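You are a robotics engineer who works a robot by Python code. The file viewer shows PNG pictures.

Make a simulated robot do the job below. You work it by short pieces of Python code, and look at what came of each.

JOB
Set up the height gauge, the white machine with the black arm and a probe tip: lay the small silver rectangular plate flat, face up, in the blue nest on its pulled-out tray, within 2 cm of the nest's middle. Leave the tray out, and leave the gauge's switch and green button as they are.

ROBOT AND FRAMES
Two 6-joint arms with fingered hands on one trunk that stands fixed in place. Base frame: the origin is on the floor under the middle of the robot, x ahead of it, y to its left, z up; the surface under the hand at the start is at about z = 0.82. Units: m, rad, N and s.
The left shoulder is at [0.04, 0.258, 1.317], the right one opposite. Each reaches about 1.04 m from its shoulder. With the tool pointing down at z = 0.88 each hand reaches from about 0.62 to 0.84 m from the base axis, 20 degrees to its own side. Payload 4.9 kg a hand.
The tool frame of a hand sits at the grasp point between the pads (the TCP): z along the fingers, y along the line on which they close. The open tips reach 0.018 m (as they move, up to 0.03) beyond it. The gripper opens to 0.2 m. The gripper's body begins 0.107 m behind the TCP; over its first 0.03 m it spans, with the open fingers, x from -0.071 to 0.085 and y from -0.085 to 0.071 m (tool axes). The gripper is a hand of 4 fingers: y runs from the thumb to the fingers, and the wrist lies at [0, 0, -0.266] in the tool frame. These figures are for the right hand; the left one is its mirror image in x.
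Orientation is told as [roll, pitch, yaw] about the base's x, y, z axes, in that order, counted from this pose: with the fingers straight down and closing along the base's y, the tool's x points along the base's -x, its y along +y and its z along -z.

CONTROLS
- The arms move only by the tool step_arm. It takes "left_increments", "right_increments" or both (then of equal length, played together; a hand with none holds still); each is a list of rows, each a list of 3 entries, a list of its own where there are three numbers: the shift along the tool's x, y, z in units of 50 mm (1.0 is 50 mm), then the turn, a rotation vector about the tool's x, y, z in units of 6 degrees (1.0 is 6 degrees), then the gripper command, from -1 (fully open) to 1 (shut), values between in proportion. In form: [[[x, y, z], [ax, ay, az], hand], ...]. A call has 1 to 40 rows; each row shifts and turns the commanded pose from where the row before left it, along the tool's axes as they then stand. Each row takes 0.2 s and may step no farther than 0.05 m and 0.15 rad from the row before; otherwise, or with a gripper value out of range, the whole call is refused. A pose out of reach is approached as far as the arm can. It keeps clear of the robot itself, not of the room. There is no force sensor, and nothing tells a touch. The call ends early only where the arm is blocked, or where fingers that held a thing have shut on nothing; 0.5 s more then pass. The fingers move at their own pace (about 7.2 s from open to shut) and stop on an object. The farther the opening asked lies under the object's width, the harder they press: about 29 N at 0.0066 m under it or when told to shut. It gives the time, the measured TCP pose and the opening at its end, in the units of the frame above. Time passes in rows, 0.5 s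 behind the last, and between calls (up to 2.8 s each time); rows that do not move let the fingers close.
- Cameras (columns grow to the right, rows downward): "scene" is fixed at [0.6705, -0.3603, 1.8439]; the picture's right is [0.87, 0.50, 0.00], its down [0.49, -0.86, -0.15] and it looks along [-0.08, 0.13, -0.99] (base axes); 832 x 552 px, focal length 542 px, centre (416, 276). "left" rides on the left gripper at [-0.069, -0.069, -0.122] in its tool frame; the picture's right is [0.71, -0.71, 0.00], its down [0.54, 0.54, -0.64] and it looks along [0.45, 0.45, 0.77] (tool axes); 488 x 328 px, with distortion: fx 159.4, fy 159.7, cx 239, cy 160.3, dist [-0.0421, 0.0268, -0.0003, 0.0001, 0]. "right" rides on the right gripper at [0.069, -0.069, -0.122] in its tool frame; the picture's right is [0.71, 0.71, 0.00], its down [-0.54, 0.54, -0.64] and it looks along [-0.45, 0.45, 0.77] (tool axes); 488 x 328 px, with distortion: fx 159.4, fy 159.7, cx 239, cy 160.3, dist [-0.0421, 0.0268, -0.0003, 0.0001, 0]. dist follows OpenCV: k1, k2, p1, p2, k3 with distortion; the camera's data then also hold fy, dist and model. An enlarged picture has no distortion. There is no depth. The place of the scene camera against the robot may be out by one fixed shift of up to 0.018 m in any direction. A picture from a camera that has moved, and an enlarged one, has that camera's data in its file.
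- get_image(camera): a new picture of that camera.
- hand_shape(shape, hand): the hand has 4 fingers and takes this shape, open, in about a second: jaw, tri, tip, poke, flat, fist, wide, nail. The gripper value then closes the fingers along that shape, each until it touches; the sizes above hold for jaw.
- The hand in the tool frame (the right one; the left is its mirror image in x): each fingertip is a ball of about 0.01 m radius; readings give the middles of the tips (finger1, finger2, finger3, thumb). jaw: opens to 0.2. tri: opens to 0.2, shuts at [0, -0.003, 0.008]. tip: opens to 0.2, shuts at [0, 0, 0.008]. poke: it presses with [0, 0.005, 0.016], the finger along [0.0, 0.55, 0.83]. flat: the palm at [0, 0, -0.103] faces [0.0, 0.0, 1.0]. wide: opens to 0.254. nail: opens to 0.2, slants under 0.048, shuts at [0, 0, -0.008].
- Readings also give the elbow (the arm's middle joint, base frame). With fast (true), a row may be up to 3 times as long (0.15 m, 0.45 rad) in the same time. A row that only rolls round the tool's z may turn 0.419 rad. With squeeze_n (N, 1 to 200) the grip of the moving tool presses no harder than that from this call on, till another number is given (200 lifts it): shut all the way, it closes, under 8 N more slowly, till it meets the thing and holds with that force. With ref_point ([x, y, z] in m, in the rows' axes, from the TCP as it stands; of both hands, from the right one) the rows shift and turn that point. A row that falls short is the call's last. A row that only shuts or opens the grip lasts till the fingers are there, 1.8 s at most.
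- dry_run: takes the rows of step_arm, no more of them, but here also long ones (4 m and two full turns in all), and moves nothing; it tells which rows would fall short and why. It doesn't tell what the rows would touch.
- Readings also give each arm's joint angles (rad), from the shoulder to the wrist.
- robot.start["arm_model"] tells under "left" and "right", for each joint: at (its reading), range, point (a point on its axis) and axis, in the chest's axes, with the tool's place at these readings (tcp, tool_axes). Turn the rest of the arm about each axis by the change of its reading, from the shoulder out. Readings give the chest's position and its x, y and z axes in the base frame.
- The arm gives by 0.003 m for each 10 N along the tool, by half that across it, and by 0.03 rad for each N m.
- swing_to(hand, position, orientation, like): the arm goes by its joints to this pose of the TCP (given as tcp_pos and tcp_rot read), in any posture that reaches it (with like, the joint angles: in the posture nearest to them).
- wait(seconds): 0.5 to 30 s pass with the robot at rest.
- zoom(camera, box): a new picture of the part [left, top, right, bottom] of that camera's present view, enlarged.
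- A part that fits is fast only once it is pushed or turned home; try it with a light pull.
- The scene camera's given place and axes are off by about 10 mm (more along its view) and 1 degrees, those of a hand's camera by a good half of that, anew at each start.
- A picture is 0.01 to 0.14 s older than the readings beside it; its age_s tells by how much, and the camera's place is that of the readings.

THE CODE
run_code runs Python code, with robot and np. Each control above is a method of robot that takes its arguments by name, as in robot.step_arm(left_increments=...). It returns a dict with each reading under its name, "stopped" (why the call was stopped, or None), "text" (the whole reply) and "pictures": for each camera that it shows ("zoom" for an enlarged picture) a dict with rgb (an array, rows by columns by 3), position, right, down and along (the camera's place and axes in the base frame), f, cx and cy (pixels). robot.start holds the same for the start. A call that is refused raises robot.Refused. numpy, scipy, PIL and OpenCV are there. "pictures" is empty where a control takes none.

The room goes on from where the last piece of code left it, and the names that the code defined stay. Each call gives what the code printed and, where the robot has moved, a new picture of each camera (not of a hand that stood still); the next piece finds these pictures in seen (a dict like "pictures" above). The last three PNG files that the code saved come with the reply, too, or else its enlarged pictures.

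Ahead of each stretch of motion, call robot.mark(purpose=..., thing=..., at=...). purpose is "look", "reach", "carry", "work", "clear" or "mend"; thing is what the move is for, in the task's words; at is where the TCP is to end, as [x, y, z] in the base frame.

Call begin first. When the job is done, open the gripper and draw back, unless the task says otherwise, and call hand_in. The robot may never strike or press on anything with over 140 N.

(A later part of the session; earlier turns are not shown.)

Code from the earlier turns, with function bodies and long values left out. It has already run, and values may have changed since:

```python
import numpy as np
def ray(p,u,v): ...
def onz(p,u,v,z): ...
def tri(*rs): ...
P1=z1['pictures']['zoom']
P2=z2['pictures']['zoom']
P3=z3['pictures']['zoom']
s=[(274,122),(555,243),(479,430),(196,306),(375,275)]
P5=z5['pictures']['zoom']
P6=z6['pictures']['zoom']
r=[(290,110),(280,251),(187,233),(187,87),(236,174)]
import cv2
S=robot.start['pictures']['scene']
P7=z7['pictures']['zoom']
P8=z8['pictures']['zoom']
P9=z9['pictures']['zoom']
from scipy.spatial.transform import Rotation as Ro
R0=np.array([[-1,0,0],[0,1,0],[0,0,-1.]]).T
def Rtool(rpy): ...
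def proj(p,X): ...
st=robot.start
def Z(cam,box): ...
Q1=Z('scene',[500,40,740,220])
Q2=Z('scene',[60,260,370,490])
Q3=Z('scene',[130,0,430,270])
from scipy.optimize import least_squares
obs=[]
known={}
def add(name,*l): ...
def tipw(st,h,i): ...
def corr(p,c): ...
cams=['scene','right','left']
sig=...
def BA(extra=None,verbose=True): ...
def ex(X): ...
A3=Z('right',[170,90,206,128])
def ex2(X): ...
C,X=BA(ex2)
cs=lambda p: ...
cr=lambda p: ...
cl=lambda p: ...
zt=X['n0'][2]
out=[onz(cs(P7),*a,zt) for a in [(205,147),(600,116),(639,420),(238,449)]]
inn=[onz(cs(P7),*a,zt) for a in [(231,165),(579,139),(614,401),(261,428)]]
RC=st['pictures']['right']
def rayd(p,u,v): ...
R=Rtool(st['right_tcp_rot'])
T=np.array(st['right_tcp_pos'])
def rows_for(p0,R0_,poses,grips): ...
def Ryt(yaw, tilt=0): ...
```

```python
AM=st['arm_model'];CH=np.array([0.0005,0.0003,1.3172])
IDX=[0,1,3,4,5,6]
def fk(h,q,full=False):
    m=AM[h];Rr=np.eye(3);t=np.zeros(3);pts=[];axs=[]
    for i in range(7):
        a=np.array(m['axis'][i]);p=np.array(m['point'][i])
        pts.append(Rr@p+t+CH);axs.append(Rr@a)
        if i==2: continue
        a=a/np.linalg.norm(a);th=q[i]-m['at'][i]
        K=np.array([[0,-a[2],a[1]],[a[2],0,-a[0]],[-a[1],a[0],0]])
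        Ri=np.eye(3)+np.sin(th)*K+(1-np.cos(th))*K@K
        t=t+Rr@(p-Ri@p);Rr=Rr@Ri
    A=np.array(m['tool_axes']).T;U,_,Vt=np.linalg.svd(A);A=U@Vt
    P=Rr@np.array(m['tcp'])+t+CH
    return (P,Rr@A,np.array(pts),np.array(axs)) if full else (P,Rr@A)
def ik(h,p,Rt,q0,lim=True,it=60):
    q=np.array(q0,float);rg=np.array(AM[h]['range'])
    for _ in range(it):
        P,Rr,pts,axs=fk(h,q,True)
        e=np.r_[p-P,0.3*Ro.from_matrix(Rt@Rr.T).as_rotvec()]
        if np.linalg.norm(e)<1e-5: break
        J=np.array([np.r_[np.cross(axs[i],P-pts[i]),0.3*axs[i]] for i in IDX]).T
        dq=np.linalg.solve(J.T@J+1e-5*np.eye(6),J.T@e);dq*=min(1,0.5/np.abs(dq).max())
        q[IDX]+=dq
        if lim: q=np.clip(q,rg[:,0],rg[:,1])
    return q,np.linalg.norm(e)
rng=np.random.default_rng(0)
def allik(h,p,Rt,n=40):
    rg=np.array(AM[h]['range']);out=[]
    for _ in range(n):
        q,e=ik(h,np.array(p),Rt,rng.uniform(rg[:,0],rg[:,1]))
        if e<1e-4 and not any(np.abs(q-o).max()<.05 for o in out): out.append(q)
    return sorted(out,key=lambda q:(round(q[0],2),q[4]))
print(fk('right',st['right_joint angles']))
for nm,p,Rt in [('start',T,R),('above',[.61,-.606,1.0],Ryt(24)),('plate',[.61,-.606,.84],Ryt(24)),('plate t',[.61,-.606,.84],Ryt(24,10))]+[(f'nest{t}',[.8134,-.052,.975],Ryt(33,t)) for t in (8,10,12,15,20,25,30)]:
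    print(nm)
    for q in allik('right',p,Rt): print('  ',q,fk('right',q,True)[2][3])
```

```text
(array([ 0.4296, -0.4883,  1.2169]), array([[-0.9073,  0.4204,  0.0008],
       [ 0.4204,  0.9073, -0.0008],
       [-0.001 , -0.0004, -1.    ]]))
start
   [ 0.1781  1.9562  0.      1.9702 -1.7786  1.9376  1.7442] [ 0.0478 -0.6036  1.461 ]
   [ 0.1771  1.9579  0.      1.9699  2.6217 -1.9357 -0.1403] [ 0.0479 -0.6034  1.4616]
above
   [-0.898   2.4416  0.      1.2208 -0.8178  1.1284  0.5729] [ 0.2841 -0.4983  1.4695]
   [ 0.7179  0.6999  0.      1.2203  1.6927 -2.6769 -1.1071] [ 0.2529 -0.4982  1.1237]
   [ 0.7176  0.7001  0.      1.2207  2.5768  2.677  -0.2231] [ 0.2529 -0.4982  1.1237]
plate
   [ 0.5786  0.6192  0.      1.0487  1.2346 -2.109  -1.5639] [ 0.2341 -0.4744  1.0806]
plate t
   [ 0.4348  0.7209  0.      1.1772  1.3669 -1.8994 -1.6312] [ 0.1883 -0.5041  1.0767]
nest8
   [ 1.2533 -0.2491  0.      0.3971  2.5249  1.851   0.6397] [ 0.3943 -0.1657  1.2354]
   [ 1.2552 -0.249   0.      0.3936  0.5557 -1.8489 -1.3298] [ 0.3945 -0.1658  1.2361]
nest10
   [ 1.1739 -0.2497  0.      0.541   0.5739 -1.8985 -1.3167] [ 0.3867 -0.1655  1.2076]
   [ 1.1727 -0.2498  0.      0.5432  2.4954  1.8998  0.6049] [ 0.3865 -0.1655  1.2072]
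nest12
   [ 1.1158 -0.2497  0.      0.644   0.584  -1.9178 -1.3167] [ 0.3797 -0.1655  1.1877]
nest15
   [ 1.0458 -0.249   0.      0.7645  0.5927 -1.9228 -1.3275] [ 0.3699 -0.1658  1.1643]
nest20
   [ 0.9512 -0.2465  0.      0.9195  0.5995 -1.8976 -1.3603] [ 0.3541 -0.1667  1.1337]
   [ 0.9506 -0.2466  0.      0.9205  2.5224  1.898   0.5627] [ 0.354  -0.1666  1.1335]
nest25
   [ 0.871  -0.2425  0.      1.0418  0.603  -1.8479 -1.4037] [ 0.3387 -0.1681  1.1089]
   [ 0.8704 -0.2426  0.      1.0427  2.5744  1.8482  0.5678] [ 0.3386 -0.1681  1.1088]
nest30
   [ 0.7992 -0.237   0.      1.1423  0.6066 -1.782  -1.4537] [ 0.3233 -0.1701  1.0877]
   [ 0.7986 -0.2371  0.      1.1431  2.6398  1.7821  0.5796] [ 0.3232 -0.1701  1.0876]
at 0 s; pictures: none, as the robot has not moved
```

```python
q0=np.array(st['right_joint angles']);qP=np.array([0.5786,0.6192,0,1.0487,1.2346,-2.109,-1.5639])
def segd(p,a,b):
    t=np.clip((p-a)@(b-a)/((b-a)@(b-a)),0,1);return np.linalg.norm(p-a-t*(b-a))
for p,yw,tl in [([.61,-.606,1.03],25,6),([.63,-.62,1.05],25,6),([.63,-.62,1.05],25,15),([.65,-.63,1.08],25,15),([.66,-.63,1.05],25,6)]:
    p=np.array(p);q,e=ik('right',p,Ryt(yw,tl),qP)
    path=[fk('right',q0+(q-q0)*t) for t in np.linspace(0,1,11)]
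    print(p,tl,q,round(e,5),'dev',max(segd(a,T,p) for a,_ in path))
    if tl==6 and p[0]==.63:
        for a,Rr in path: print('   ',a,Rr[:,2])
qN=np.array([1.1739,-0.2497,0,0.541,0.5739,-1.8985,-1.3167])
for yw in (33,42,51):
    for tl in (6,7,8,9,10,12):
        q,e=ik('right',np.array([.8134,-.052,.978]),Ryt(yw,tl),qN);print(yw,tl,q,round(e,5))
TL=np.array(st['left_tcp_pos']);RL=Rtool(st['left_tcp_rot'])
print(robot.dry_run(left_increments=rows_for(TL,RL,[(np.array([.765,.27,1.0966]),RL)],[-1]))['text'])
```

```text
[ 0.61  -0.606  1.03 ] 6 [ 0.6834  0.7831  0.      1.3027  1.7868 -2.5866 -1.1374] 0.0 dev 0.4594197490595485
[ 0.63 -0.62  1.05] 6 [ 0.807   0.7398  0.      1.181   1.7217 -2.6281 -1.1814] 0.0 dev 0.4813189111493597
    [ 0.4296 -0.4883  1.2169] [ 0.0008 -0.0008 -1.    ]
    [ 0.5262 -0.4319  1.2593] [ 0.3562  0.3579 -0.8631]
    [ 0.6109 -0.409   1.3634] [ 0.6637  0.5852 -0.4659]
    [ 0.6658 -0.4594  1.4884] [0.8504 0.5247 0.0373]
    [ 0.6881 -0.5819  1.5685] [0.9013 0.1754 0.3961]
    [ 0.69   -0.7286  1.5556] [ 0.8577 -0.2882  0.4257]
    [ 0.6858 -0.8332  1.4513] [ 0.7718 -0.6231  0.1266]
    [ 0.6804 -0.8537  1.3033] [ 0.6608 -0.675  -0.3283]
    [ 0.6688 -0.7959  1.1711] [ 0.507  -0.4698 -0.7227]
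    [ 0.6483 -0.703   1.0881] [ 0.3031 -0.1731 -0.9371]
    [ 0.63 -0.62  1.05] [ 0.0947  0.0442 -0.9945]
[ 0.63 -0.62  1.05] 15 [ 0.6746  0.859   0.      1.2851  1.7499 -2.3205 -1.3333] 0.0 dev 0.4557064524388007
[ 0.65 -0.63  1.08] 15 [ 0.8229  0.8022  0.      1.1711  1.7087 -2.4184 -1.3338] 0.0 dev 0.476897410093714
[ 0.66 -0.63  1.05] 6 [ 0.9351  0.6746  0.      1.0031  1.51   -2.5267 -1.3505] 0.0 dev 0.5049299464865663
33 6 [ 1.5158 -0.2456  0.      0.0349  0.4841 -1.5824 -1.4347] 0.00355
33 7 [ 1.329  -0.2482  0.      0.2648  0.5406 -1.793  -1.3492] 1e-05
33 8 [ 1.2556 -0.2493  0.      0.4003  0.5605 -1.8588 -1.325 ] 0.0
33 9 [ 1.211  -0.2498  0.      0.4816  0.571  -1.8888 -1.316 ] 0.0
33 10 [ 1.1756 -0.25    0.      0.5455  0.5784 -1.907  -1.3122] 1e-05
33 12 [ 1.118  -0.25    0.      0.6476  0.5883 -1.9259 -1.3123] 0.0
42 6 [ 1.4638 -0.2403  0.      0.0349  0.5191 -1.6588 -1.5666] 0.00653
42 7 [ 1.3376 -0.2416  0.      0.2497  0.5612 -1.792  -1.5126] 0.00115
42 8 [ 1.2883 -0.2408  0.      0.3404  0.5783 -1.8321 -1.4989] 0.0
42 9 [ 1.2372 -0.2403  0.      0.4343  0.5953 -1.8724 -1.485 ] 0.0
42 10 [ 1.1997 -0.2394  0.      0.5025  0.6077 -1.8954 -1.4787] 0.0
42 12 [ 1.1411 -0.2372  0.      0.6072  0.6269 -1.9202 -1.4754] 0.0
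51 6 [ 1.234  -0.2397  0.      0.4483  0.6125 -1.954  -1.5982] 0.0088
51 7 [ 1.4546 -0.2327  0.      0.0349  0.5463 -1.6631 -1.7337] 0.00493
51 8 [ 1.3817 -0.2316  0.      0.1659  0.5757 -1.7341 -1.7063] 0.00025
51 9 [ 1.282  -0.2309  0.      0.3518  0.6123 -1.8374 -1.663 ] 0.0
51 10 [ 1.2375 -0.2292  0.      0.4334  0.6312 -1.8719 -1.6511] 0.0
51 12 [ 1.1752 -0.2249  0.      0.5458  0.6603 -1.9069 -1.6424] 0.0
left hand would fall short: row 1 (row 1: joint 5 at its end (1 is at the shoulder); short by 0.17 m and 0.0 rad; another posture of the arm reaches the last pose)
left fingertips at the last pose, as now bent (base frame): [[0.864, 0.223, 1.088], [0.811, 0.369, 1.088], [0.665, 0.316, 1.088], [0.718, 0.17, 1.088]]
at 0 s; pictures: scene
```

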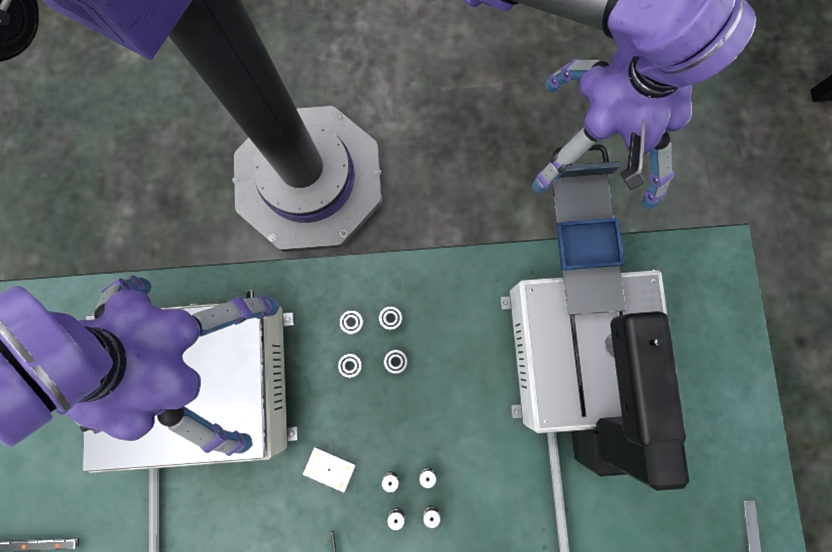

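```python
robot.mark(purpose='reach',thing='small silver rectangular plate',at=[0.610,-0.606,0.84])
o=robot.hand_shape(shape='tip',hand='right');print(o['text'])
```

```text
t: 0.9
left_tcp_pos: [0.7366, 0.0456, 1.0966]
left_tcp_rot: [0.003, -0.002, -0.435]
left_finger_gap: 0.1998
left_shape: jaw
left_fingertips: [[-0.1104, 0.0002, 0.0078], [0.0, 0.1104, 0.008], [0.1096, -0.0004, 0.0079], [0.0002, -0.1101, 0.0076]]
left_joint angles: [1.173, -0.33, 0.0, 0.853, 1.082, -2.784, 2.601]
left_elbow: [0.3744, 0.1355, 1.2094]
right_tcp_pos: [0.4297, -0.4883, 1.2164]
right_tcp_rot: [0.0, -0.001, -0.434]
right_finger_gap: 0.2
right_shape: tip
right_fingertips: [[0.1446, -0.0002, -0.0107], [-0.0002, 0.1086, 0.0081], [-0.1441, -0.0003, -0.0103], [0.0001, -0.1101, 0.0082]]
right_joint angles: [0.178, 1.958, 0.0, 1.97, -1.777, 1.937, 1.744]
right_elbow: [0.0463, -0.6043, 1.4596]
chest position: [0.001, 0.0009, 1.3173]
chest axes: [[1.0, 0.0, 0.0], [0.0, 1.0, 0.0], [0.0, 0.0, 1.0]]
at 1 s; pictures: scene
```

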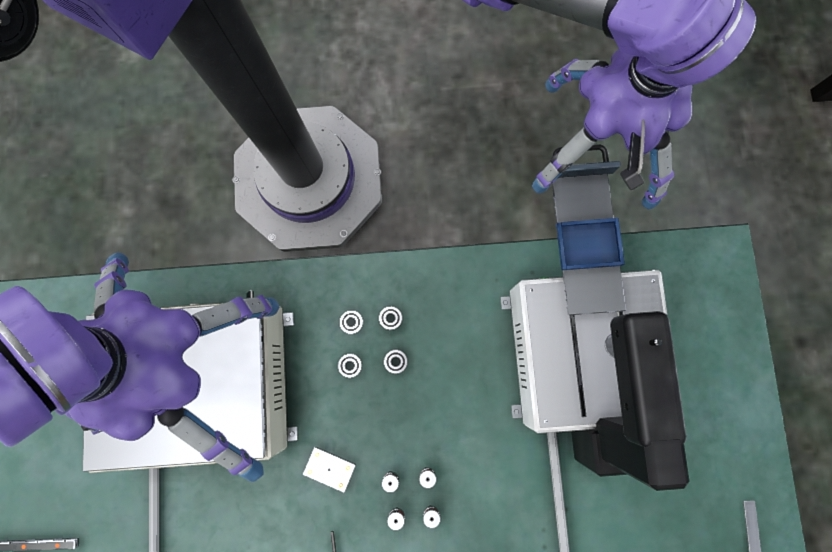

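```python
import time
PL=np.array([0.6101,-0.6062]);YAW=25.5;TILT=5
Rg=Ryt(YAW,TILT)
pre=np.array([0.6101+0.004,-0.6062-0.006,0.99])
qE,e=ik('right',pre,Rg,qP);print(qE,e)
q0=np.array(AM['right']['at'])
def fkb(h,Q):
    m=AM[h];n=len(Q);Rr=np.tile(np.eye(3),(n,1,1));t=np.zeros((n,3));pts=[]
    for i in range(7):
        a=np.array(m['axis'][i]);p=np.array(m['point'][i]);pts.append(Rr@p+t+CH)
        if i==2: continue
        Ri=Ro.from_rotvec(np.outer(Q[:,i]-m['at'][i],a/np.linalg.norm(a))).as_matrix()
        t=t+np.einsum('nij,nj->ni',Rr,p-Ri@p);Rr=Rr@Ri
    A=np.array(m['tool_axes']).T;U,_,Vt=np.linalg.svd(A)
    return Rr@np.array(m['tcp'])+t+CH,Rr@(U@Vt),np.array(pts)
from scipy.special import comb
N=37;tt=np.linspace(0,1,N);K=7
Bz=np.array([comb(K,k)*tt**k*(1-tt)**(K-k) for k in range(K+1)]).T
HP=np.array([[.145,0,-.01],[-.145,0,-.01],[0,.11,.01],[0,-.11,.01],[.08,-.08,-.12]])
rg=np.array(AM['right']['range'])
def mk(x):
    cp=np.zeros((K+1,7));cp[0]=q0;cp[-1]=qE;cp[1:-1][:,IDX]=x.reshape(K-1,6);return cp
def cost(x):
    Q=Bz@mk(x);P,Rr,pts=fkb('right',Q)
    dR=Ro.from_matrix(Rr[1:]@Rr[:-1].transpose(0,2,1)).as_rotvec()
    H=P[:,None]+np.einsum('nij,kj->nki',Rr,HP)
    zmin=1.03-0.05*np.clip((tt-.8)/.2,0,1)
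    v=(H[...,0]-PL[0])*.547-(H[...,1]-PL[1])*.837
    return np.concatenate([np.diff(P,axis=0).ravel()/.012,dR.ravel()/.12,np.diff(Q,axis=0).ravel()/.15,np.diff(pts[5],axis=0).ravel()/.03,
      np.maximum(0,zmin[:,None]-H[...,2]).ravel()/.003,np.maximum(0,v-.2).ravel()/.005,
      np.maximum(0,1.10-pts[3][:,2])/.003,np.maximum(0,1.13-pts[5][:,2])/.003,
      np.maximum(0,Q-(rg[:,1]-.15))[:,IDX].ravel()/.01,np.maximum(0,(rg[:,0]+.15)-Q)[:,IDX].ravel()/.01])
best=[]
for sd in range(5):
    x0=np.array([(q0+(qE-q0)*k/K)[IDX] for k in range(1,K)]).ravel()+(rng.normal(0,.7,(K-1)*6) if sd else 0)
    so=least_squares(cost,x0,max_nfev=150);best.append((so.cost,so.x));print(so.cost)
xb=min(best,key=lambda a:a[0])[1]
Q=Bz@mk(xb);P,Rr,pts=fkb('right',Q)
for i in range(0,N,2): print(i,Q[i][IDX].round(2),P[i].round(3),Rr[i][:,2].round(2),pts[3][i].round(2),pts[5][i].round(2))
print(np.linalg.norm(np.diff(P,axis=0),axis=1).sum(),Ro.from_matrix(Rr[1:]@Rr[:-1].transpose(0,2,1)).magnitude())
qL=np.array(AM['left']['at'])
for p,tl in [([.765,.27,1.10],0),([.77,.27,1.10],10),([.74,.28,1.11],15)]:
    Rl=Ro.from_rotvec(np.radians(tl)*np.array([.7,-.7,0])).as_matrix()@RL
    print(ik('left',np.array(p),Rl,qL))
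```

```text
[ 0.6586  0.7543  0.      1.2435  1.6409 -2.4577 -1.2842] 5.8581583944171025e-06
77.67557854855357
77.67557790101996
77.67557848710226
77.67557761760652
77.6755793873763
0 [ 0.18  1.96  1.97 -1.78  1.94  1.74] [ 0.43  -0.488  1.217] [ 0.  0. -1.] [ 0.05 -0.6   1.46] [ 0.43 -0.49  1.48]
2 [ 0.11  1.97  1.89 -1.62  1.73  1.68] [ 0.468 -0.486  1.205] [ 0.08  0.1  -0.99] [ 0.06 -0.6   1.46] [ 0.45 -0.51  1.47]
4 [ 0.05  1.96  1.84 -1.48  1.55  1.6 ] [ 0.504 -0.482  1.195] [ 0.17  0.2  -0.97] [ 0.07 -0.6   1.46] [ 0.46 -0.53  1.45]
6 [-0.02  1.96  1.78 -1.32  1.36  1.51] [ 0.542 -0.48   1.184] [ 0.26  0.29 -0.92] [ 0.08 -0.6   1.46] [ 0.47 -0.56  1.43]
8 [-0.11  1.96  1.71 -1.13  1.17  1.39] [ 0.581 -0.481  1.173] [ 0.37  0.38 -0.85] [ 0.09 -0.6   1.45] [ 0.48 -0.58  1.4 ]
10 [-0.2   1.95  1.66 -0.89  0.96  1.24] [ 0.618 -0.482  1.163] [ 0.48  0.44 -0.76] [ 0.1  -0.6   1.45] [ 0.49 -0.6   1.36]
12 [-0.29  1.94  1.65 -0.61  0.75  1.07] [ 0.652 -0.481  1.154] [ 0.6   0.48 -0.64] [ 0.11 -0.61  1.44] [ 0.49 -0.61  1.32]
14 [-0.35  1.92  1.67 -0.31  0.53  0.87] [ 0.679 -0.481  1.147] [ 0.71  0.46 -0.53] [ 0.12 -0.61  1.43] [ 0.49 -0.6   1.29]
16 [-0.38  1.88  1.72  0.01  0.31  0.64] [ 0.697 -0.486  1.144] [ 0.82  0.39 -0.43] [ 0.11 -0.61  1.41] [ 0.48 -0.59  1.26]
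18 [-0.35  1.82  1.79  0.34  0.07  0.41] [ 0.705 -0.496  1.141] [ 0.89  0.27 -0.38] [ 0.1  -0.62  1.39] [ 0.47 -0.57  1.24]
20 [-0.29  1.73  1.85  0.65 -0.18  0.18] [ 0.702 -0.511  1.138] [ 0.91  0.14 -0.39] [ 0.09 -0.63  1.36] [ 0.46 -0.55  1.24]
22 [-0.18  1.62  1.9   0.95 -0.46 -0.05] [ 0.693 -0.526  1.134] [ 0.89  0.03 -0.46] [ 0.08 -0.63  1.33] [ 0.46 -0.53  1.26]
24 [-0.05  1.5   1.9   1.21 -0.76 -0.27] [ 0.68  -0.539  1.129] [ 0.83 -0.02 -0.56] [ 0.07 -0.63  1.29] [ 0.46 -0.53  1.28]
26 [ 0.1   1.37  1.85  1.43 -1.08 -0.46] [ 0.666 -0.549  1.122] [ 0.74 -0.01 -0.67] [ 0.08 -0.62  1.24] [ 0.47 -0.55  1.3 ]
28 [ 0.25  1.23  1.76  1.59 -1.4  -0.64] [ 0.655 -0.56   1.109] [ 0.64  0.03 -0.77] [ 0.1  -0.61  1.2 ] [ 0.48 -0.57  1.31]
30 [ 0.38  1.09  1.64  1.68 -1.71 -0.81] [ 0.644 -0.573  1.086] [ 0.52  0.07 -0.85] [ 0.13 -0.59  1.17] [ 0.51 -0.59  1.31]
32 [ 0.48  0.96  1.52  1.7  -2.   -0.97] [ 0.635 -0.586  1.055] [ 0.38  0.08 -0.92] [ 0.17 -0.56  1.14] [ 0.53 -0.61  1.3 ]
34 [ 0.57  0.85  1.39  1.68 -2.24 -1.12] [ 0.625 -0.599  1.021] [ 0.24  0.06 -0.97] [ 0.2  -0.54  1.13] [ 0.56 -0.62  1.28]
36 [ 0.66  0.75  1.24  1.64 -2.46 -1.28] [ 0.614 -0.612  0.99 ] [ 0.08  0.04 -1.  ] [ 0.23 -0.51  1.12] [ 0.59 -0.62  1.25]
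0.5203223280786803 [0.0794 0.0786 0.0783 0.0779 0.0777 0.0781 0.0792 0.0806 0.0822 0.0836
 0.0846 0.0849 0.0845 0.0833 0.0816 0.0795 0.077  0.0743 0.0712 0.068
 0.0651 0.0635 0.0642 0.0675 0.0734 0.0812 0.0897 0.0983 0.1064 0.1136
 0.1198 0.1247 0.128  0.1295 0.1294 0.1293]
(array([ 1.1825,  0.0169,  0.    ,  0.8814,  1.3018, -2.862 ,  2.4192]), np.float64(4.326340224288875e-07))
(array([ 1.0852, -0.0357,  0.    ,  1.0622,  1.0077, -2.7215,  2.2552]), np.float64(3.2059689580121525e-07))
(array([ 1.1808,  0.2321,  0.    ,  1.3639,  2.8623, -2.8623,  3.002 ]), np.float64(0.5227871114378916))
at 1 s; pictures: none, as the robot has not moved
```

```python
cp=mk(xb)
def Qat(t):
    t=np.atleast_1d(t);return np.array([comb(K,k)*t**k*(1-t)**(K-k) for k in range(K+1)]).T@cp
tf=np.linspace(0,1,2001);tc=tf[np.argmin(np.abs(Qat(tf)[:,5]))];print(tc)
from scipy.interpolate import PchipInterpolator
from scipy.spatial.transform import Slerp
pLe=np.array([.77,.27,1.10]);RLe=Ro.from_rotvec(np.radians(10)*np.array([.7,-.7,0])).as_matrix()@RL
def ease(u): return 0.5-0.5*np.cos(np.pi*np.clip(u,0,1))
def slerp(Ra,Rb,u): return Ra@Ro.from_rotvec(Ro.from_matrix(Ra.T@Rb).as_rotvec()*u).as_matrix()
def gcmd(gap): return 1-gap/0.1
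def build(n,frac):
    k=np.floor(tc*n)+frac
    ts=PchipInterpolator([0,2,k,n-3,n],[0,1.4/n,tc,1-1.9/n,1])(np.arange(1,n+1))
    Q=Qat(ts);P,Rr,_=fkb('right',Q)
    rr=rows_for(T,R,list(zip(P,Rr)),[gcmd(.072)]*n)
    u=ease(np.arange(1,n+1)/14)
    lr=rows_for(TL,RL,[(TL+(pLe-TL)*a,slerp(RL,RLe,a)) for a in u],[-1]*n)
    return rr,lr,Q,P,Rr
for n,frac in [(30,.25),(30,.5),(30,.75),(34,.25),(34,.75)]:
    rr,lr,Q,P,Rr=build(n,frac)
    print(n,frac,max(np.linalg.norm(r[1]) for r in rr)*np.radians(6),max(np.linalg.norm(r[0]) for r in rr),np.abs(np.diff(Q,axis=0)).max())
    ext=rows_for(P[-1],Rr[-1],[(np.array([.61,-.606,.838]),Rg)],[gcmd(.072)])
    print(robot.dry_run(right_increments=rr+ext,left_increments=lr+[[[0,0,0],[0,0,0],-1]])['text'])
```

```text
0.516
30 0.25 0.14622774809433065 0.5288975411518718 0.22571012900697163
right hand would fall short: row 16 (row 16: the arm can't take that pose from this posture; short by 0.007 m and 0.07 rad; another posture of the arm reaches the last pose)
left fingertips at the last pose, as now bent (base frame): [[0.87, 0.224, 1.098], [0.816, 0.369, 1.109], [0.671, 0.317, 1.085], [0.725, 0.172, 1.073]]
right fingertips at the last pose, as now bent (base frame): [[0.478, -0.668, 0.836], [0.562, -0.507, 0.83], [0.737, -0.545, 0.861], [0.657, -0.705, 0.83]]
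30 0.5 0.15014348940646205 0.5147475431031234 0.2318015032842181
every row is in reach
left fingertips at the last pose, as now bent (base frame): [[0.87, 0.224, 1.098], [0.816, 0.369, 1.109], [0.671, 0.317, 1.085], [0.725, 0.172, 1.073]]
right fingertips at the last pose, as now bent (base frame): [[0.478, -0.668, 0.836], [0.562, -0.507, 0.83], [0.737, -0.545, 0.861], [0.657, -0.705, 0.83]]
30 0.75 0.15421316766094792 0.500866263284996 0.23782748815166233
every row is in reach
left fingertips at the last pose, as now bent (base frame): [[0.87, 0.224, 1.098], [0.816, 0.369, 1.109], [0.671, 0.317, 1.085], [0.725, 0.172, 1.073]]
right fingertips at the last pose, as now bent (base frame): [[0.478, -0.668, 0.836], [0.562, -0.507, 0.83], [0.737, -0.545, 0.861], [0.657, -0.705, 0.83]]
34 0.25 0.12844462428726483 0.4670146651500648 0.1961535697276603
every row is in reach
left fingertips at the last pose, as now bent (base frame): [[0.87, 0.224, 1.098], [0.816, 0.369, 1.109], [0.671, 0.317, 1.085], [0.725, 0.172, 1.073]]
right fingertips at the last pose, as now bent (base frame): [[0.478, -0.668, 0.836], [0.562, -0.507, 0.83], [0.737, -0.545, 0.861], [0.657, -0.705, 0.83]]
34 0.75 0.13456354785884964 0.44577911699547684 0.20556255583365723
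every row is in reach
left fingertips at the last pose, as now bent (base frame): [[0.87, 0.224, 1.098], [0.816, 0.369, 1.109], [0.671, 0.317, 1.085], [0.725, 0.172, 1.073]]
right fingertips at the last pose, as now bent (base frame): [[0.479, -0.668, 0.836], [0.563, -0.507, 0.83], [0.738, -0.545, 0.861], [0.657, -0.705, 0.829]]
at 1 s; pictures: scene
```

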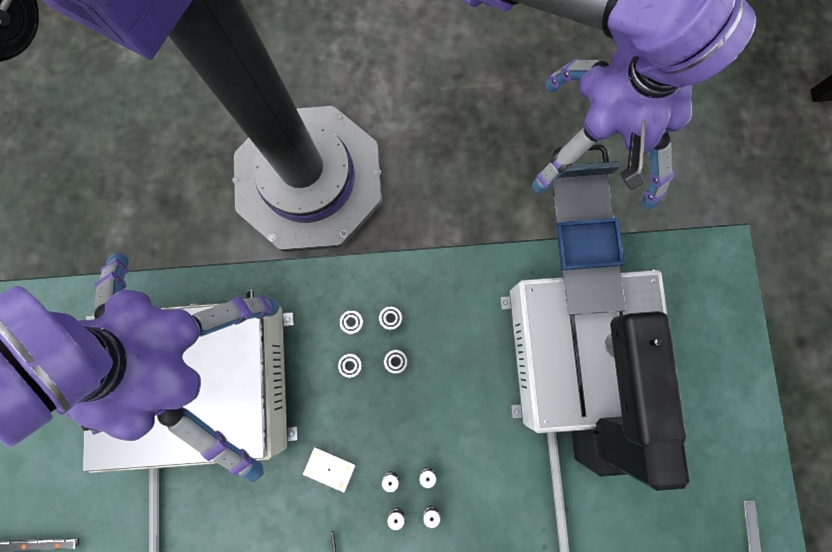

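```python
n=32
for frac in (.1,.3,.5,.7,.9):
    line=[]
    for off in (-.03,-.02,-.01,0,.01,.02,.03):
        rr,lr,Q,P,Rr=build(n,frac)
        # perturb about the axis across the crossing direction
        _,Rc,pc,ac=fk('right',Qat(tc)[0],True);zc=Rc[:,2];ax=np.cross(ac[5],zc);ax/=np.linalg.norm(ax)
        w=np.exp(-((np.arange(1,n+1)-tc*n)/6)**2)
        R2=Ro.from_rotvec(np.outer(w*off,ax)).as_matrix()@Rr;P2_=P+0.266*(R2[:,:,2]-Rr[:,:,2])
        rr=rows_for(T,R,list(zip(P2_,R2))+[(np.array([.61,-.606,.838]),Rg)],[gcmd(.072)]*(n+1))
        t_=robot.dry_run(right_increments=rr)['text'].split('\n')[0]
        line.append('ok' if t_.startswith('every') else t_[28:42])
    print(frac,line)
```

```text
0.1 [' row 17 (row 1', 'ok', 'ok', 'ok', ' row 17 (row 1', ' row 17, 18, 1', ' row 17, 18, 1']
0.3 [' row 17 (row 1', 'ok', 'ok', 'ok', ' row 17, 18, 1', ' row 17, 18, 1', ' row 17, 18, 1']
0.5 ['ok', 'ok', 'ok', 'ok', ' row 17 (row 1', ' row 17, 18, 1', ' row 17, 18, 1']
0.7 [' row 17 (row 1', ' row 17 (row 1', 'ok', 'ok', 'ok', ' row 17, 18, 1', ' row 17, 18, 1']
0.9 [' row 17 (row 1', 'ok', 'ok', 'ok', ' row 32, 33 (r', ' row 18 (row 1', ' row 18, 19, 2']
at 1 s; pictures: scene
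```

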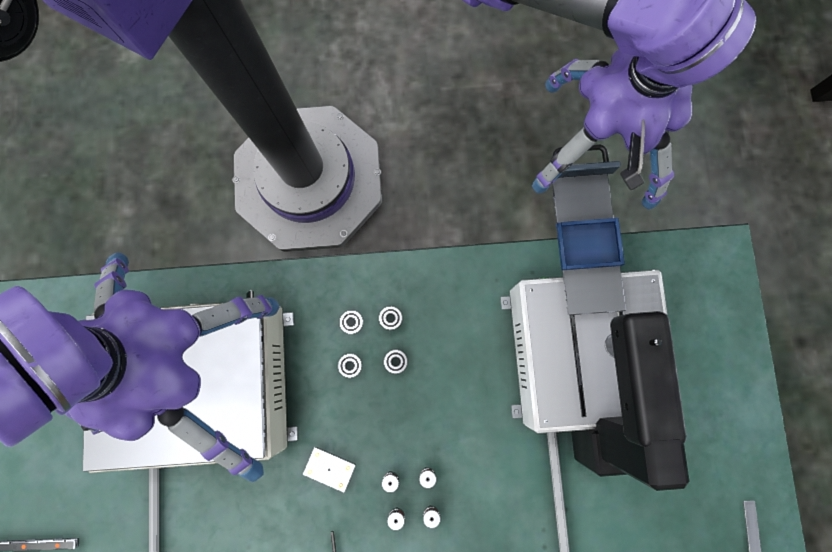

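```python
off=-.009
rr,lr,Q,P,Rr=build(n,.45)
R2=Ro.from_rotvec(np.outer(w*off,ax)).as_matrix()@Rr;P2_=P+0.266*(R2[:,:,2]-Rr[:,:,2])
rr=rows_for(T,R,list(zip(P2_,R2)),[gcmd(.072)]*n)
print(max(np.linalg.norm(r[1]) for r in rr)*np.radians(6))
d=robot.dry_run(right_increments=rr,left_increments=lr)['text'];print(d)
if d.startswith('every'):
    robot.mark(purpose='reach',thing='small silver rectangular plate',at=pre.tolist())
    o1=robot.step_arm(right_increments=rr,left_increments=lr);print(o1['text'])
```

```text
0.14007251119740774
every row is in reach
left fingertips at the last pose, as now bent (base frame): [[0.87, 0.224, 1.098], [0.816, 0.369, 1.109], [0.671, 0.317, 1.085], [0.725, 0.172, 1.073]]
right fingertips at the last pose, as now bent (base frame): [[0.483, -0.674, 0.988], [0.567, -0.513, 0.982], [0.742, -0.551, 1.013], [0.661, -0.711, 0.981]]
t: 7.6
left_tcp_pos: [0.7702, 0.2703, 1.0989]
left_tcp_rot: [0.169, -0.058, -0.441]
left_finger_gap: 0.1999
left_shape: jaw
left_fingertips: [[-0.1104, 0.0002, 0.0078], [0.0, 0.1104, 0.008], [0.1096, -0.0004, 0.0079], [0.0002, -0.1101, 0.0076]]
left_joint angles: [1.084, -0.037, 0.0, 1.059, 1.0, -2.716, 2.248]
left_elbow: [0.3846, 0.246, 1.1744]
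right_tcp_pos: [0.6165, -0.6095, 0.9985]
right_tcp_rot: [-0.01, -0.13, 0.39]
right_finger_gap: 0.0724
right_shape: tip
right_fingertips: [[0.1459, 0.0001, -0.0137], [-0.0004, 0.0456, 0.0076], [-0.1461, 0.0, -0.0125], [0.0005, -0.0461, 0.008]]
right_joint angles: [-0.829, 2.358, 0.0, 1.299, 2.868, -0.979, -1.991]
right_elbow: [0.2568, -0.5194, 1.4722]
right hand out of reach, approached as far as the arm can: row 32 (row 32: joint 4 at its end (1 is at the shoulder); short by 0.01 m and 0.07 rad)
left joints allow a turn about the tool's z of: [5.236, -0.698]
right joints allow a turn about the tool's z of: [4.887, -0.873]
chest position: [0.0011, 0.001, 1.3173]
chest axes: [[1.0, 0.0, -0.0001], [0.0, 1.0, -0.0001], [0.0001, 0.0001, 1.0]]
at 8 s; pictures: scene, right, left
```

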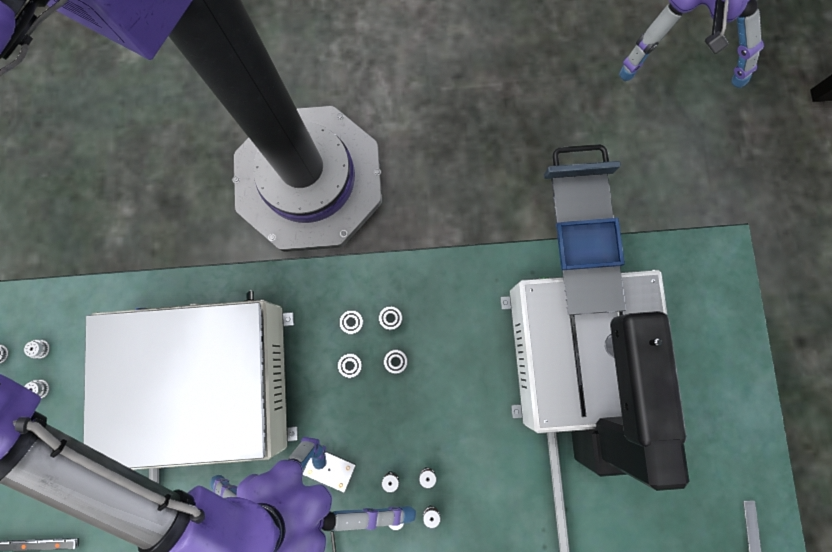

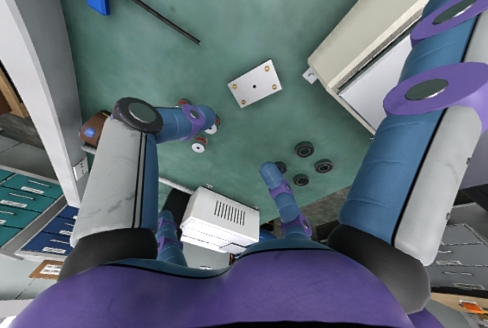

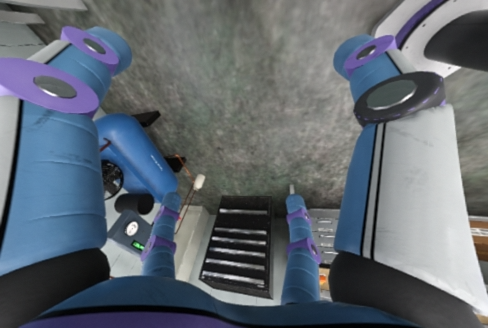

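```python
qc=np.array(o1['right_joint angles']);print(fk('right',qc)[0])
seen1=dict(seen)
H1=Z('right',[205,40,335,125]);H2=Z('right',[170,170,290,260]);H3=Z('scene',[190,400,450,552])
HP2=np.array([[.146,0,-.013],[-.146,0,-.013],[0,.046,.008],[0,-.046,.008]])
for p,tl in [(pre,5),(pre+[0,0,.04],5),(pre+[0,0,.07],10)]:
    q,e=ik('right',p,Ryt(YAW,tl),qE);print(q,e)
    for t in np.linspace(0,1,11):
        a,Ra,pp,_=fk('right',qc+(q-qc)*t,True);H=a+HP2@Ra.T
        print('  ',a.round(3),Ra[:,2].round(2),H[0].round(3),H[1].round(3),'v',(((H[:,0]-PL[0])*.547-(H[:,1]-PL[1])*.837).max()).round(3),pp[5].round(2))
print([onz(cr(seen['right']),*a,.82) for a in [(65,0),(80,130),(82,200)]])
```

```text
[ 0.616  -0.6081  0.9985]
[ 0.6586  0.7543  0.      1.2435  1.6409 -2.4577 -1.2842] 5.8581583944171025e-06
   [ 0.616 -0.608  0.998] [ 0.13  0.04 -0.99] [ 0.48  -0.663  0.992] [ 0.748 -0.554  1.031] v 0.05 [ 0.58 -0.62  1.26]
   [ 0.58  -0.66   1.033] [ 0.13  0.05 -0.99] [ 0.442 -0.71   1.026] [ 0.714 -0.612  1.065] v 0.074 [ 0.55 -0.67  1.3 ]
   [ 0.54  -0.701  1.048] [ 0.12  0.06 -0.99] [ 0.401 -0.747  1.041] [ 0.676 -0.657  1.081] v 0.086 [ 0.51 -0.72  1.31]
   [ 0.505 -0.729  1.048] [ 0.12  0.08 -0.99] [ 0.365 -0.771  1.041] [ 0.643 -0.689  1.081] v 0.09 [ 0.47 -0.75  1.31]
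   [ 0.479 -0.744  1.034] [ 0.11  0.1  -0.99] [ 0.339 -0.785  1.028] [ 0.618 -0.707  1.066] v 0.088 [ 0.45 -0.77  1.3 ]
   [ 0.467 -0.747  1.013] [ 0.1   0.12 -0.99] [ 0.326 -0.787  1.007] [ 0.605 -0.71   1.044] v 0.084 [ 0.44 -0.78  1.28]
   [ 0.47  -0.738  0.989] [ 0.08  0.13 -0.99] [ 0.33  -0.78   0.985] [ 0.608 -0.7    1.019] v 0.077 [ 0.45 -0.77  1.25]
   [ 0.489 -0.719  0.97 ] [ 0.07  0.13 -0.99] [ 0.349 -0.764  0.967] [ 0.626 -0.676  0.999] v 0.071 [ 0.47 -0.75  1.23]
   [ 0.521 -0.69   0.961] [ 0.06  0.12 -0.99] [ 0.384 -0.741  0.958] [ 0.657 -0.642  0.988] v 0.066 [ 0.5  -0.72  1.22]
   [ 0.565 -0.654  0.966] [ 0.07  0.09 -0.99] [ 0.429 -0.711  0.965] [ 0.698 -0.6    0.993] v 0.06 [ 0.55 -0.68  1.23]
   [ 0.614 -0.612  0.99 ] [ 0.08  0.04 -1.  ] [ 0.482 -0.675  0.99 ] [ 0.744 -0.55   1.016] v 0.053 [ 0.59 -0.62  1.25]
[ 0.7195  0.7628  0.      1.2565  1.7593 -2.6126 -1.1583] 1.9622492394266146e-08
   [ 0.616 -0.608  0.998] [ 0.13  0.04 -0.99] [ 0.48  -0.663  0.992] [ 0.748 -0.554  1.031] v 0.05 [ 0.58 -0.62  1.26]
   [ 0.578 -0.657  1.036] [ 0.12  0.06 -0.99] [ 0.44  -0.706  1.029] [ 0.713 -0.61   1.068] v 0.07 [ 0.55 -0.67  1.3 ]
   [ 0.538 -0.695  1.054] [ 0.11  0.08 -0.99] [ 0.399 -0.738  1.048] [ 0.675 -0.654  1.087] v 0.079 [ 0.51 -0.72  1.32]
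   [ 0.503 -0.72   1.057] [ 0.1   0.11 -0.99] [ 0.362 -0.76   1.05 ] [ 0.641 -0.684  1.089] v 0.082 [ 0.48 -0.75  1.32]
   [ 0.477 -0.733  1.046] [ 0.09  0.14 -0.99] [ 0.335 -0.771  1.041] [ 0.616 -0.699  1.077] v 0.081 [ 0.45 -0.77  1.31]
   [ 0.464 -0.735  1.028] [ 0.08  0.16 -0.98] [ 0.323 -0.773  1.024] [ 0.604 -0.701  1.058] v 0.076 [ 0.44 -0.78  1.29]
   [ 0.468 -0.726  1.009] [ 0.06  0.17 -0.98] [ 0.327 -0.766  1.006] [ 0.607 -0.69   1.037] v 0.068 [ 0.45 -0.77  1.27]
   [ 0.487 -0.708  0.994] [ 0.05  0.17 -0.98] [ 0.347 -0.753  0.992] [ 0.625 -0.667  1.021] v 0.061 [ 0.47 -0.75  1.26]
   [ 0.52  -0.682  0.989] [ 0.05  0.15 -0.99] [ 0.383 -0.732  0.988] [ 0.657 -0.635  1.016] v 0.058 [ 0.51 -0.72  1.25]
   [ 0.564 -0.649  1.   ] [ 0.06  0.1  -0.99] [ 0.429 -0.706  1.   ] [ 0.698 -0.595  1.026] v 0.056 [ 0.55 -0.68  1.26]
   [ 0.614 -0.612  1.03 ] [ 0.08  0.04 -1.  ] [ 0.482 -0.675  1.03 ] [ 0.744 -0.55   1.056] v 0.053 [ 0.59 -0.62  1.29]
[ 0.7015  0.8334  0.      1.3148  1.8386 -2.5398 -1.1678] 3.714221385106065e-08
   [ 0.616 -0.608  0.998] [ 0.13  0.04 -0.99] [ 0.48  -0.663  0.992] [ 0.748 -0.554  1.031] v 0.05 [ 0.58 -0.62  1.26]
   [ 0.581 -0.652  1.036] [ 0.12  0.06 -0.99] [ 0.443 -0.701  1.028] [ 0.715 -0.605  1.069] v 0.067 [ 0.55 -0.67  1.3 ]
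   [ 0.544 -0.685  1.056] [ 0.12  0.09 -0.99] [ 0.404 -0.729  1.048] [ 0.68  -0.644  1.09 ] v 0.074 [ 0.51 -0.71  1.32]
   [ 0.511 -0.707  1.062] [ 0.12  0.12 -0.99] [ 0.371 -0.748  1.053] [ 0.649 -0.67   1.096] v 0.075 [ 0.48 -0.74  1.32]
   [ 0.488 -0.719  1.056] [ 0.11  0.15 -0.98] [ 0.347 -0.758  1.047] [ 0.626 -0.684  1.09 ] v 0.073 [ 0.46 -0.76  1.32]
   [ 0.477 -0.72   1.044] [ 0.11  0.17 -0.98] [ 0.336 -0.759  1.035] [ 0.615 -0.685  1.078] v 0.068 [ 0.45 -0.77  1.3 ]
   [ 0.48  -0.712  1.03 ] [ 0.1   0.19 -0.98] [ 0.34  -0.754  1.02 ] [ 0.617 -0.675  1.064] v 0.061 [ 0.45 -0.76  1.29]
   [ 0.497 -0.696  1.019] [ 0.1   0.19 -0.98] [ 0.359 -0.742  1.01 ] [ 0.633 -0.655  1.054] v 0.057 [ 0.47 -0.75  1.28]
   [ 0.528 -0.673  1.018] [ 0.11  0.17 -0.98] [ 0.391 -0.725  1.008] [ 0.662 -0.626  1.054] v 0.055 [ 0.5  -0.72  1.28]
   [ 0.568 -0.645  1.031] [ 0.12  0.13 -0.98] [ 0.434 -0.702  1.019] [ 0.699 -0.591  1.067] v 0.055 [ 0.54 -0.68  1.29]
   [ 0.614 -0.612  1.06 ] [ 0.16  0.07 -0.98] [ 0.482 -0.675  1.047] [ 0.742 -0.551  1.098] v 0.053 [ 0.57 -0.63  1.32]
[array([ 0.8251, -0.8091,  0.82  ]), array([ 1.0613, -0.6553,  0.82  ]), array([ 1.4851, -0.4086,  0.82  ])]
at 8 s; pictures: 077_zoom.png, 078_zoom.png, 079_zoom.png
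```

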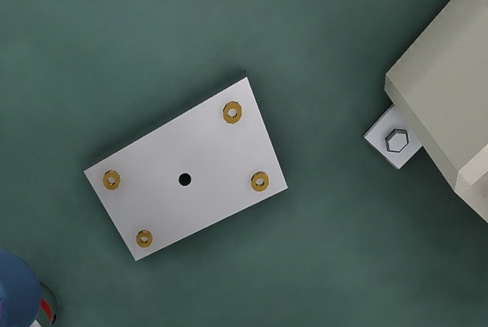

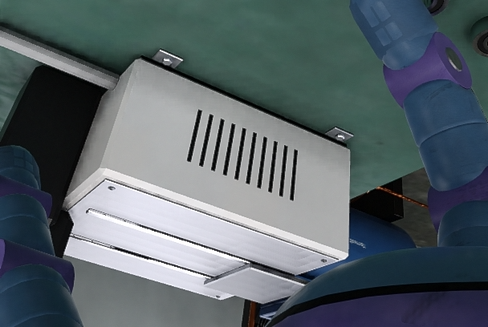

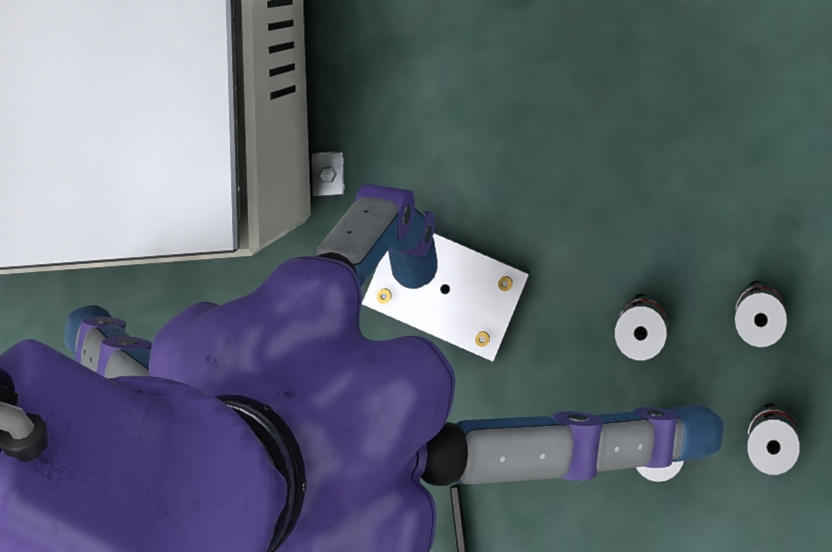

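```python
pS=pre+[0,0,.06];RS=Ryt(YAW,10);qS,e=ik('right',pS,RS,qE);print(qS,e)
robot.mark(purpose='reach',thing='small silver rectangular plate',at=pS.tolist())
try:
    o2=robot.swing_to(hand='right',position=pS.tolist(),orientation=Ro.from_matrix(RS@R0.T).as_euler('xyz').tolist(),like=qS.tolist());print(o2['text'])
except robot.Refused as e: print('refused',e)
```

```text
[ 0.6827  0.8334  0.      1.3148  1.8112 -2.5004 -1.1988] 9.295894969857589e-09
t: 13.0
left_tcp_pos: [0.7701, 0.2703, 1.099]
left_tcp_rot: [0.167, -0.058, -0.441]
left_finger_gap: 0.1999
left_shape: jaw
left_fingertips: [[-0.1104, 0.0002, 0.0078], [0.0, 0.1104, 0.008], [0.1096, -0.0004, 0.0079], [0.0002, -0.1101, 0.0076]]
left_joint angles: [1.084, -0.037, 0.0, 1.059, 1.002, -2.716, 2.248]
left_elbow: [0.3846, 0.246, 1.1744]
right_tcp_pos: [0.6139, -0.6135, 1.0503]
right_tcp_rot: [-0.002, -0.173, 0.444]
right_finger_gap: 0.0724
right_shape: tip
right_fingertips: [[0.1459, 0.0001, -0.0137], [-0.0004, 0.0456, 0.0076], [-0.1461, 0.0, -0.0125], [0.0005, -0.0461, 0.008]]
right_joint angles: [-0.703, 2.311, 0.0, 1.318, 2.854, -1.072, -2.012]
right_elbow: [0.2275, -0.5312, 1.4884]
chest position: [0.001, 0.0009, 1.3173]
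chest axes: [[1.0, 0.0, 0.0], [0.0, 1.0, 0.0], [0.0, 0.0, 1.0]]
at 13 s; pictures: scene, right
```

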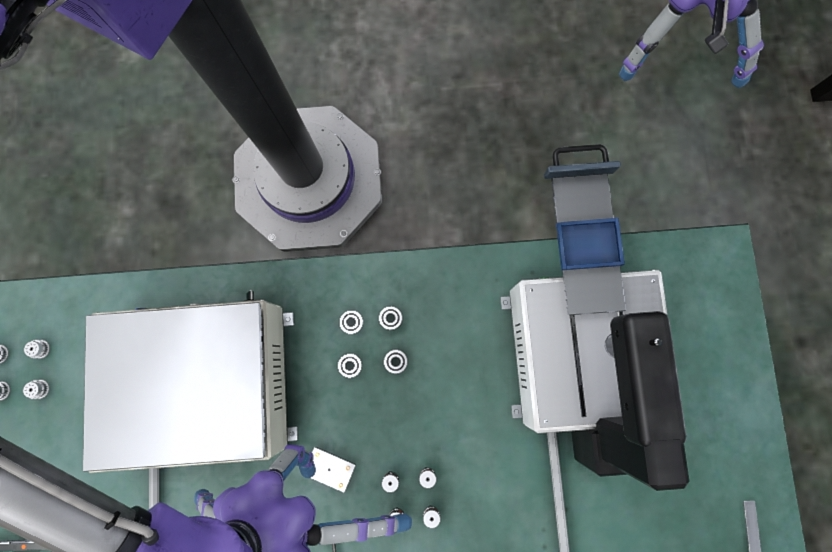

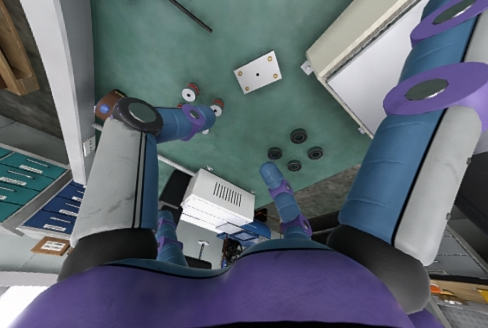

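```python
seen2=dict(seen)
J1=Z('right',[215,35,335,115]);J2=Z('right',[170,155,290,245])
qc=np.array(o2['right_joint angles']);pc_=fk('right',qc)[0]
ts=np.linspace(0,1,21)
def ev(q):
    Qs=qc+np.outer(ts,q-qc);P,Rr,pts=fkb('right',Qs)
    dev=max(segd(a,P[0],P[-1]) for a in P)
    H=P[:,None]+np.einsum('nij,kj->nki',Rr,HP2)
    L=np.linalg.norm(np.diff(P,axis=0),axis=1).sum()+np.linalg.norm(P[-1]-pre)
    A=Ro.from_matrix(Rr[1:]@Rr[:-1].transpose(0,2,1)).magnitude().sum()+Ro.from_matrix(Rg@Rr[-1].T).magnitude()
    return dev,H[...,2].min(),min(P[0,2],P[-1,2])-P[:,2].min(),L,A,P[-1],Rr[-1]
print(ev(qS)[:5])
cands=[]
for _ in range(1500):
    t=rng.uniform(.65,.95);q=qc+(qS-qc)*t+rng.normal(0,1,7)*[.08,.05,0,.15,.2,.15,.15]
    r_=ev(q)
    if r_[0]<.10 and r_[1]>1.005 and r_[2]<.015: cands.append((r_[3]+.15*r_[4],q,r_))
cands.sort(key=lambda a:a[0]);k=0;good=[]
for c_,q,r_ in cands:
    qm,e=ik('right',r_[5],r_[6],qc,lim=False)
    if qm[4]>2.95 and qm[4]<3.3:
        print(round(c_,3),q.round(2),np.round(r_[:5],3),r_[5],r_[6][:,2],qm.round(2));k+=1;good.append((q,r_))
        if k>8:break
print(len(cands))
for c_,q,r_ in cands[:5]: print(round(c_,3),q.round(2),np.round(r_[:5],3),r_[5],r_[6][:,2],ik('right',r_[5],r_[6],qc,lim=False)[0].round(2))
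Tc=np.array(o2['right_tcp_pos']);Rc=Rtool(o2['right_tcp_rot'])
for p,Rt in [([.61,-.606,.838],Rg),([.61,-.606,.95],Rg),([.8134,-.052,.978],Ryt(51,10))]:
    print(robot.dry_run(right_increments=rows_for(Tc,Rc,[(np.array(p),Rt)],[gcmd(.072)]))['text'])
```

```text
(np.float64(0.16699730860969683), np.float64(1.0072272720227795), np.float64(0.030266022507524193), np.float64(0.43788521444380485), np.float64(0.4432463500264032))
0.475 [ 0.33  1.27  0.    1.27  2.39 -2.02 -1.68] [0.062 1.019 0.    0.325 0.996] [ 0.5422 -0.636   1.0764] [ 0.2646  0.4494 -0.8533] [-0.4   1.87  0.    1.27  2.95 -1.42 -2.23]
0.486 [ 0.44  1.2   0.    1.3   2.25 -2.01 -1.42] [0.082 1.038 0.    0.341 0.962] [ 0.5781 -0.6311  1.0966] [ 0.3404  0.3923 -0.8546] [-0.42  1.94  0.    1.3   2.95 -1.28 -2.05]
0.499 [ 0.48  1.16  0.    1.24  2.1  -1.94 -1.59] [0.091 1.025 0.    0.366 0.882] [ 0.5964 -0.6631  1.0851] [ 0.3948  0.3178 -0.862 ] [-0.5   1.98  0.    1.24  2.97 -1.16 -2.22]
0.499 [ 0.47  1.18  0.    1.3   2.38 -2.28 -1.39] [0.074 1.038 0.    0.359 0.931] [ 0.5427 -0.6198  1.0912] [ 0.1907  0.4178 -0.8883] [-0.43  1.96  0.    1.3   2.98 -1.45 -2.1 ]
0.5 [ 0.39  1.19  0.    1.22  2.32 -1.99 -1.51] [0.086 1.007 0.    0.336 1.091] [ 0.5651 -0.6384  1.0631] [ 0.317   0.4659 -0.8261] [-0.55  1.95  0.    1.21  3.13 -1.32 -2.18]
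0.504 [ 0.37  1.2   0.    1.21  2.3  -2.13 -1.32] [0.079 1.009 0.    0.36  0.962] [ 0.5329 -0.6546  1.0399] [ 0.2001  0.4075 -0.891 ] [-0.56  1.95  0.    1.21  3.02 -1.39 -1.97]
0.505 [ 0.42  1.14  0.    1.23  2.23 -2.05 -1.28] [0.1   1.007 0.    0.34  1.095] [ 0.5695 -0.6326  1.0476] [ 0.2827  0.4238 -0.8605] [-0.6   2.    0.    1.23  3.12 -1.27 -2.01]
0.505 [ 0.37  1.25  0.    1.27  2.46 -2.1  -1.55] [0.068 1.032 0.    0.339 1.109] [ 0.5422 -0.6194  1.0891] [ 0.2488  0.5053 -0.8263] [-0.41  1.9   0.    1.27  3.05 -1.47 -2.17]
0.505 [ 0.28  1.26  0.    1.43  2.3  -1.63 -1.53] [0.084 1.022 0.    0.311 1.298] [ 0.6065 -0.5699  1.0996] [ 0.4595  0.4813 -0.7465] [-0.36  1.88  0.    1.43  2.96 -1.09 -2.09]
552
0.363 [ 0.24  1.3   0.    1.46  1.96 -1.96 -1.44] [0.04  1.026 0.    0.323 0.268] [ 0.5293 -0.6831  1.0391] [ 0.1804  0.032  -0.9831] [-0.32  1.84  0.    1.46  2.3  -1.31 -1.74]
0.364 [ 0.22  1.32  0.    1.56  2.02 -2.01 -1.48] [0.038 1.036 0.003 0.301 0.421] [ 0.5212 -0.6458  1.0481] [ 0.1458  0.0307 -0.9888] [-0.25  1.82  0.    1.56  2.26 -1.4  -1.77]
0.365 [ 0.22  1.32  0.    1.61  2.1  -1.89 -1.24] [0.061 1.034 0.    0.285 0.534] [ 0.5457 -0.5919  1.0647] [ 0.2377  0.1723 -0.9559] [-0.22  1.82  0.    1.61  2.36 -1.3  -1.57]
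0.366 [ 0.32  1.16  0.    1.53  1.95 -2.03 -1.33] [0.082 1.009 0.007 0.302 0.424] [ 0.5597 -0.6151  1.0362] [ 0.2238  0.1124 -0.9681] [-0.42  1.98  0.    1.53  2.45 -1.11 -1.81]
0.369 [ 0.22  1.38  0.    1.5   2.17 -2.04 -1.49] [0.024 1.038 0.    0.311 0.382] [ 0.5086 -0.654   1.0698] [ 0.126   0.1122 -0.9857] [-0.16  1.76  0.    1.5   2.36 -1.56 -1.75]
right hand would fall short: row 1 (row 1: joint 4 at its end (1 is at the shoulder); short by 0.149 m and 0.07 rad; another posture of the arm reaches the last pose)
right fingertips at the last pose, as now bent (base frame): [[0.478, -0.667, 0.838], [0.591, -0.562, 0.83], [0.74, -0.542, 0.864], [0.631, -0.645, 0.83]]
right hand would fall short: row 1 (row 1: joint 4 at its end (1 is at the shoulder); short by 0.045 m and 0.052 rad; another posture of the arm reaches the last pose)
right fingertips at the last pose, as now bent (base frame): [[0.478, -0.668, 0.95], [0.591, -0.563, 0.942], [0.74, -0.542, 0.976], [0.631, -0.646, 0.942]]
right hand would fall short: row 1 (row 1: joint 4 at its end (1 is at the shoulder); short by 0.566 m and 0.436 rad; another posture of the arm reaches the last pose)
right fingertips at the last pose, as now bent (base frame): [[0.721, -0.164, 0.966], [0.778, -0.02, 0.971], [0.902, 0.06, 1.018], [0.85, -0.078, 0.971]]
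at 13 s; pictures: scene, 082_zoom.png, 083_zoom.png
```

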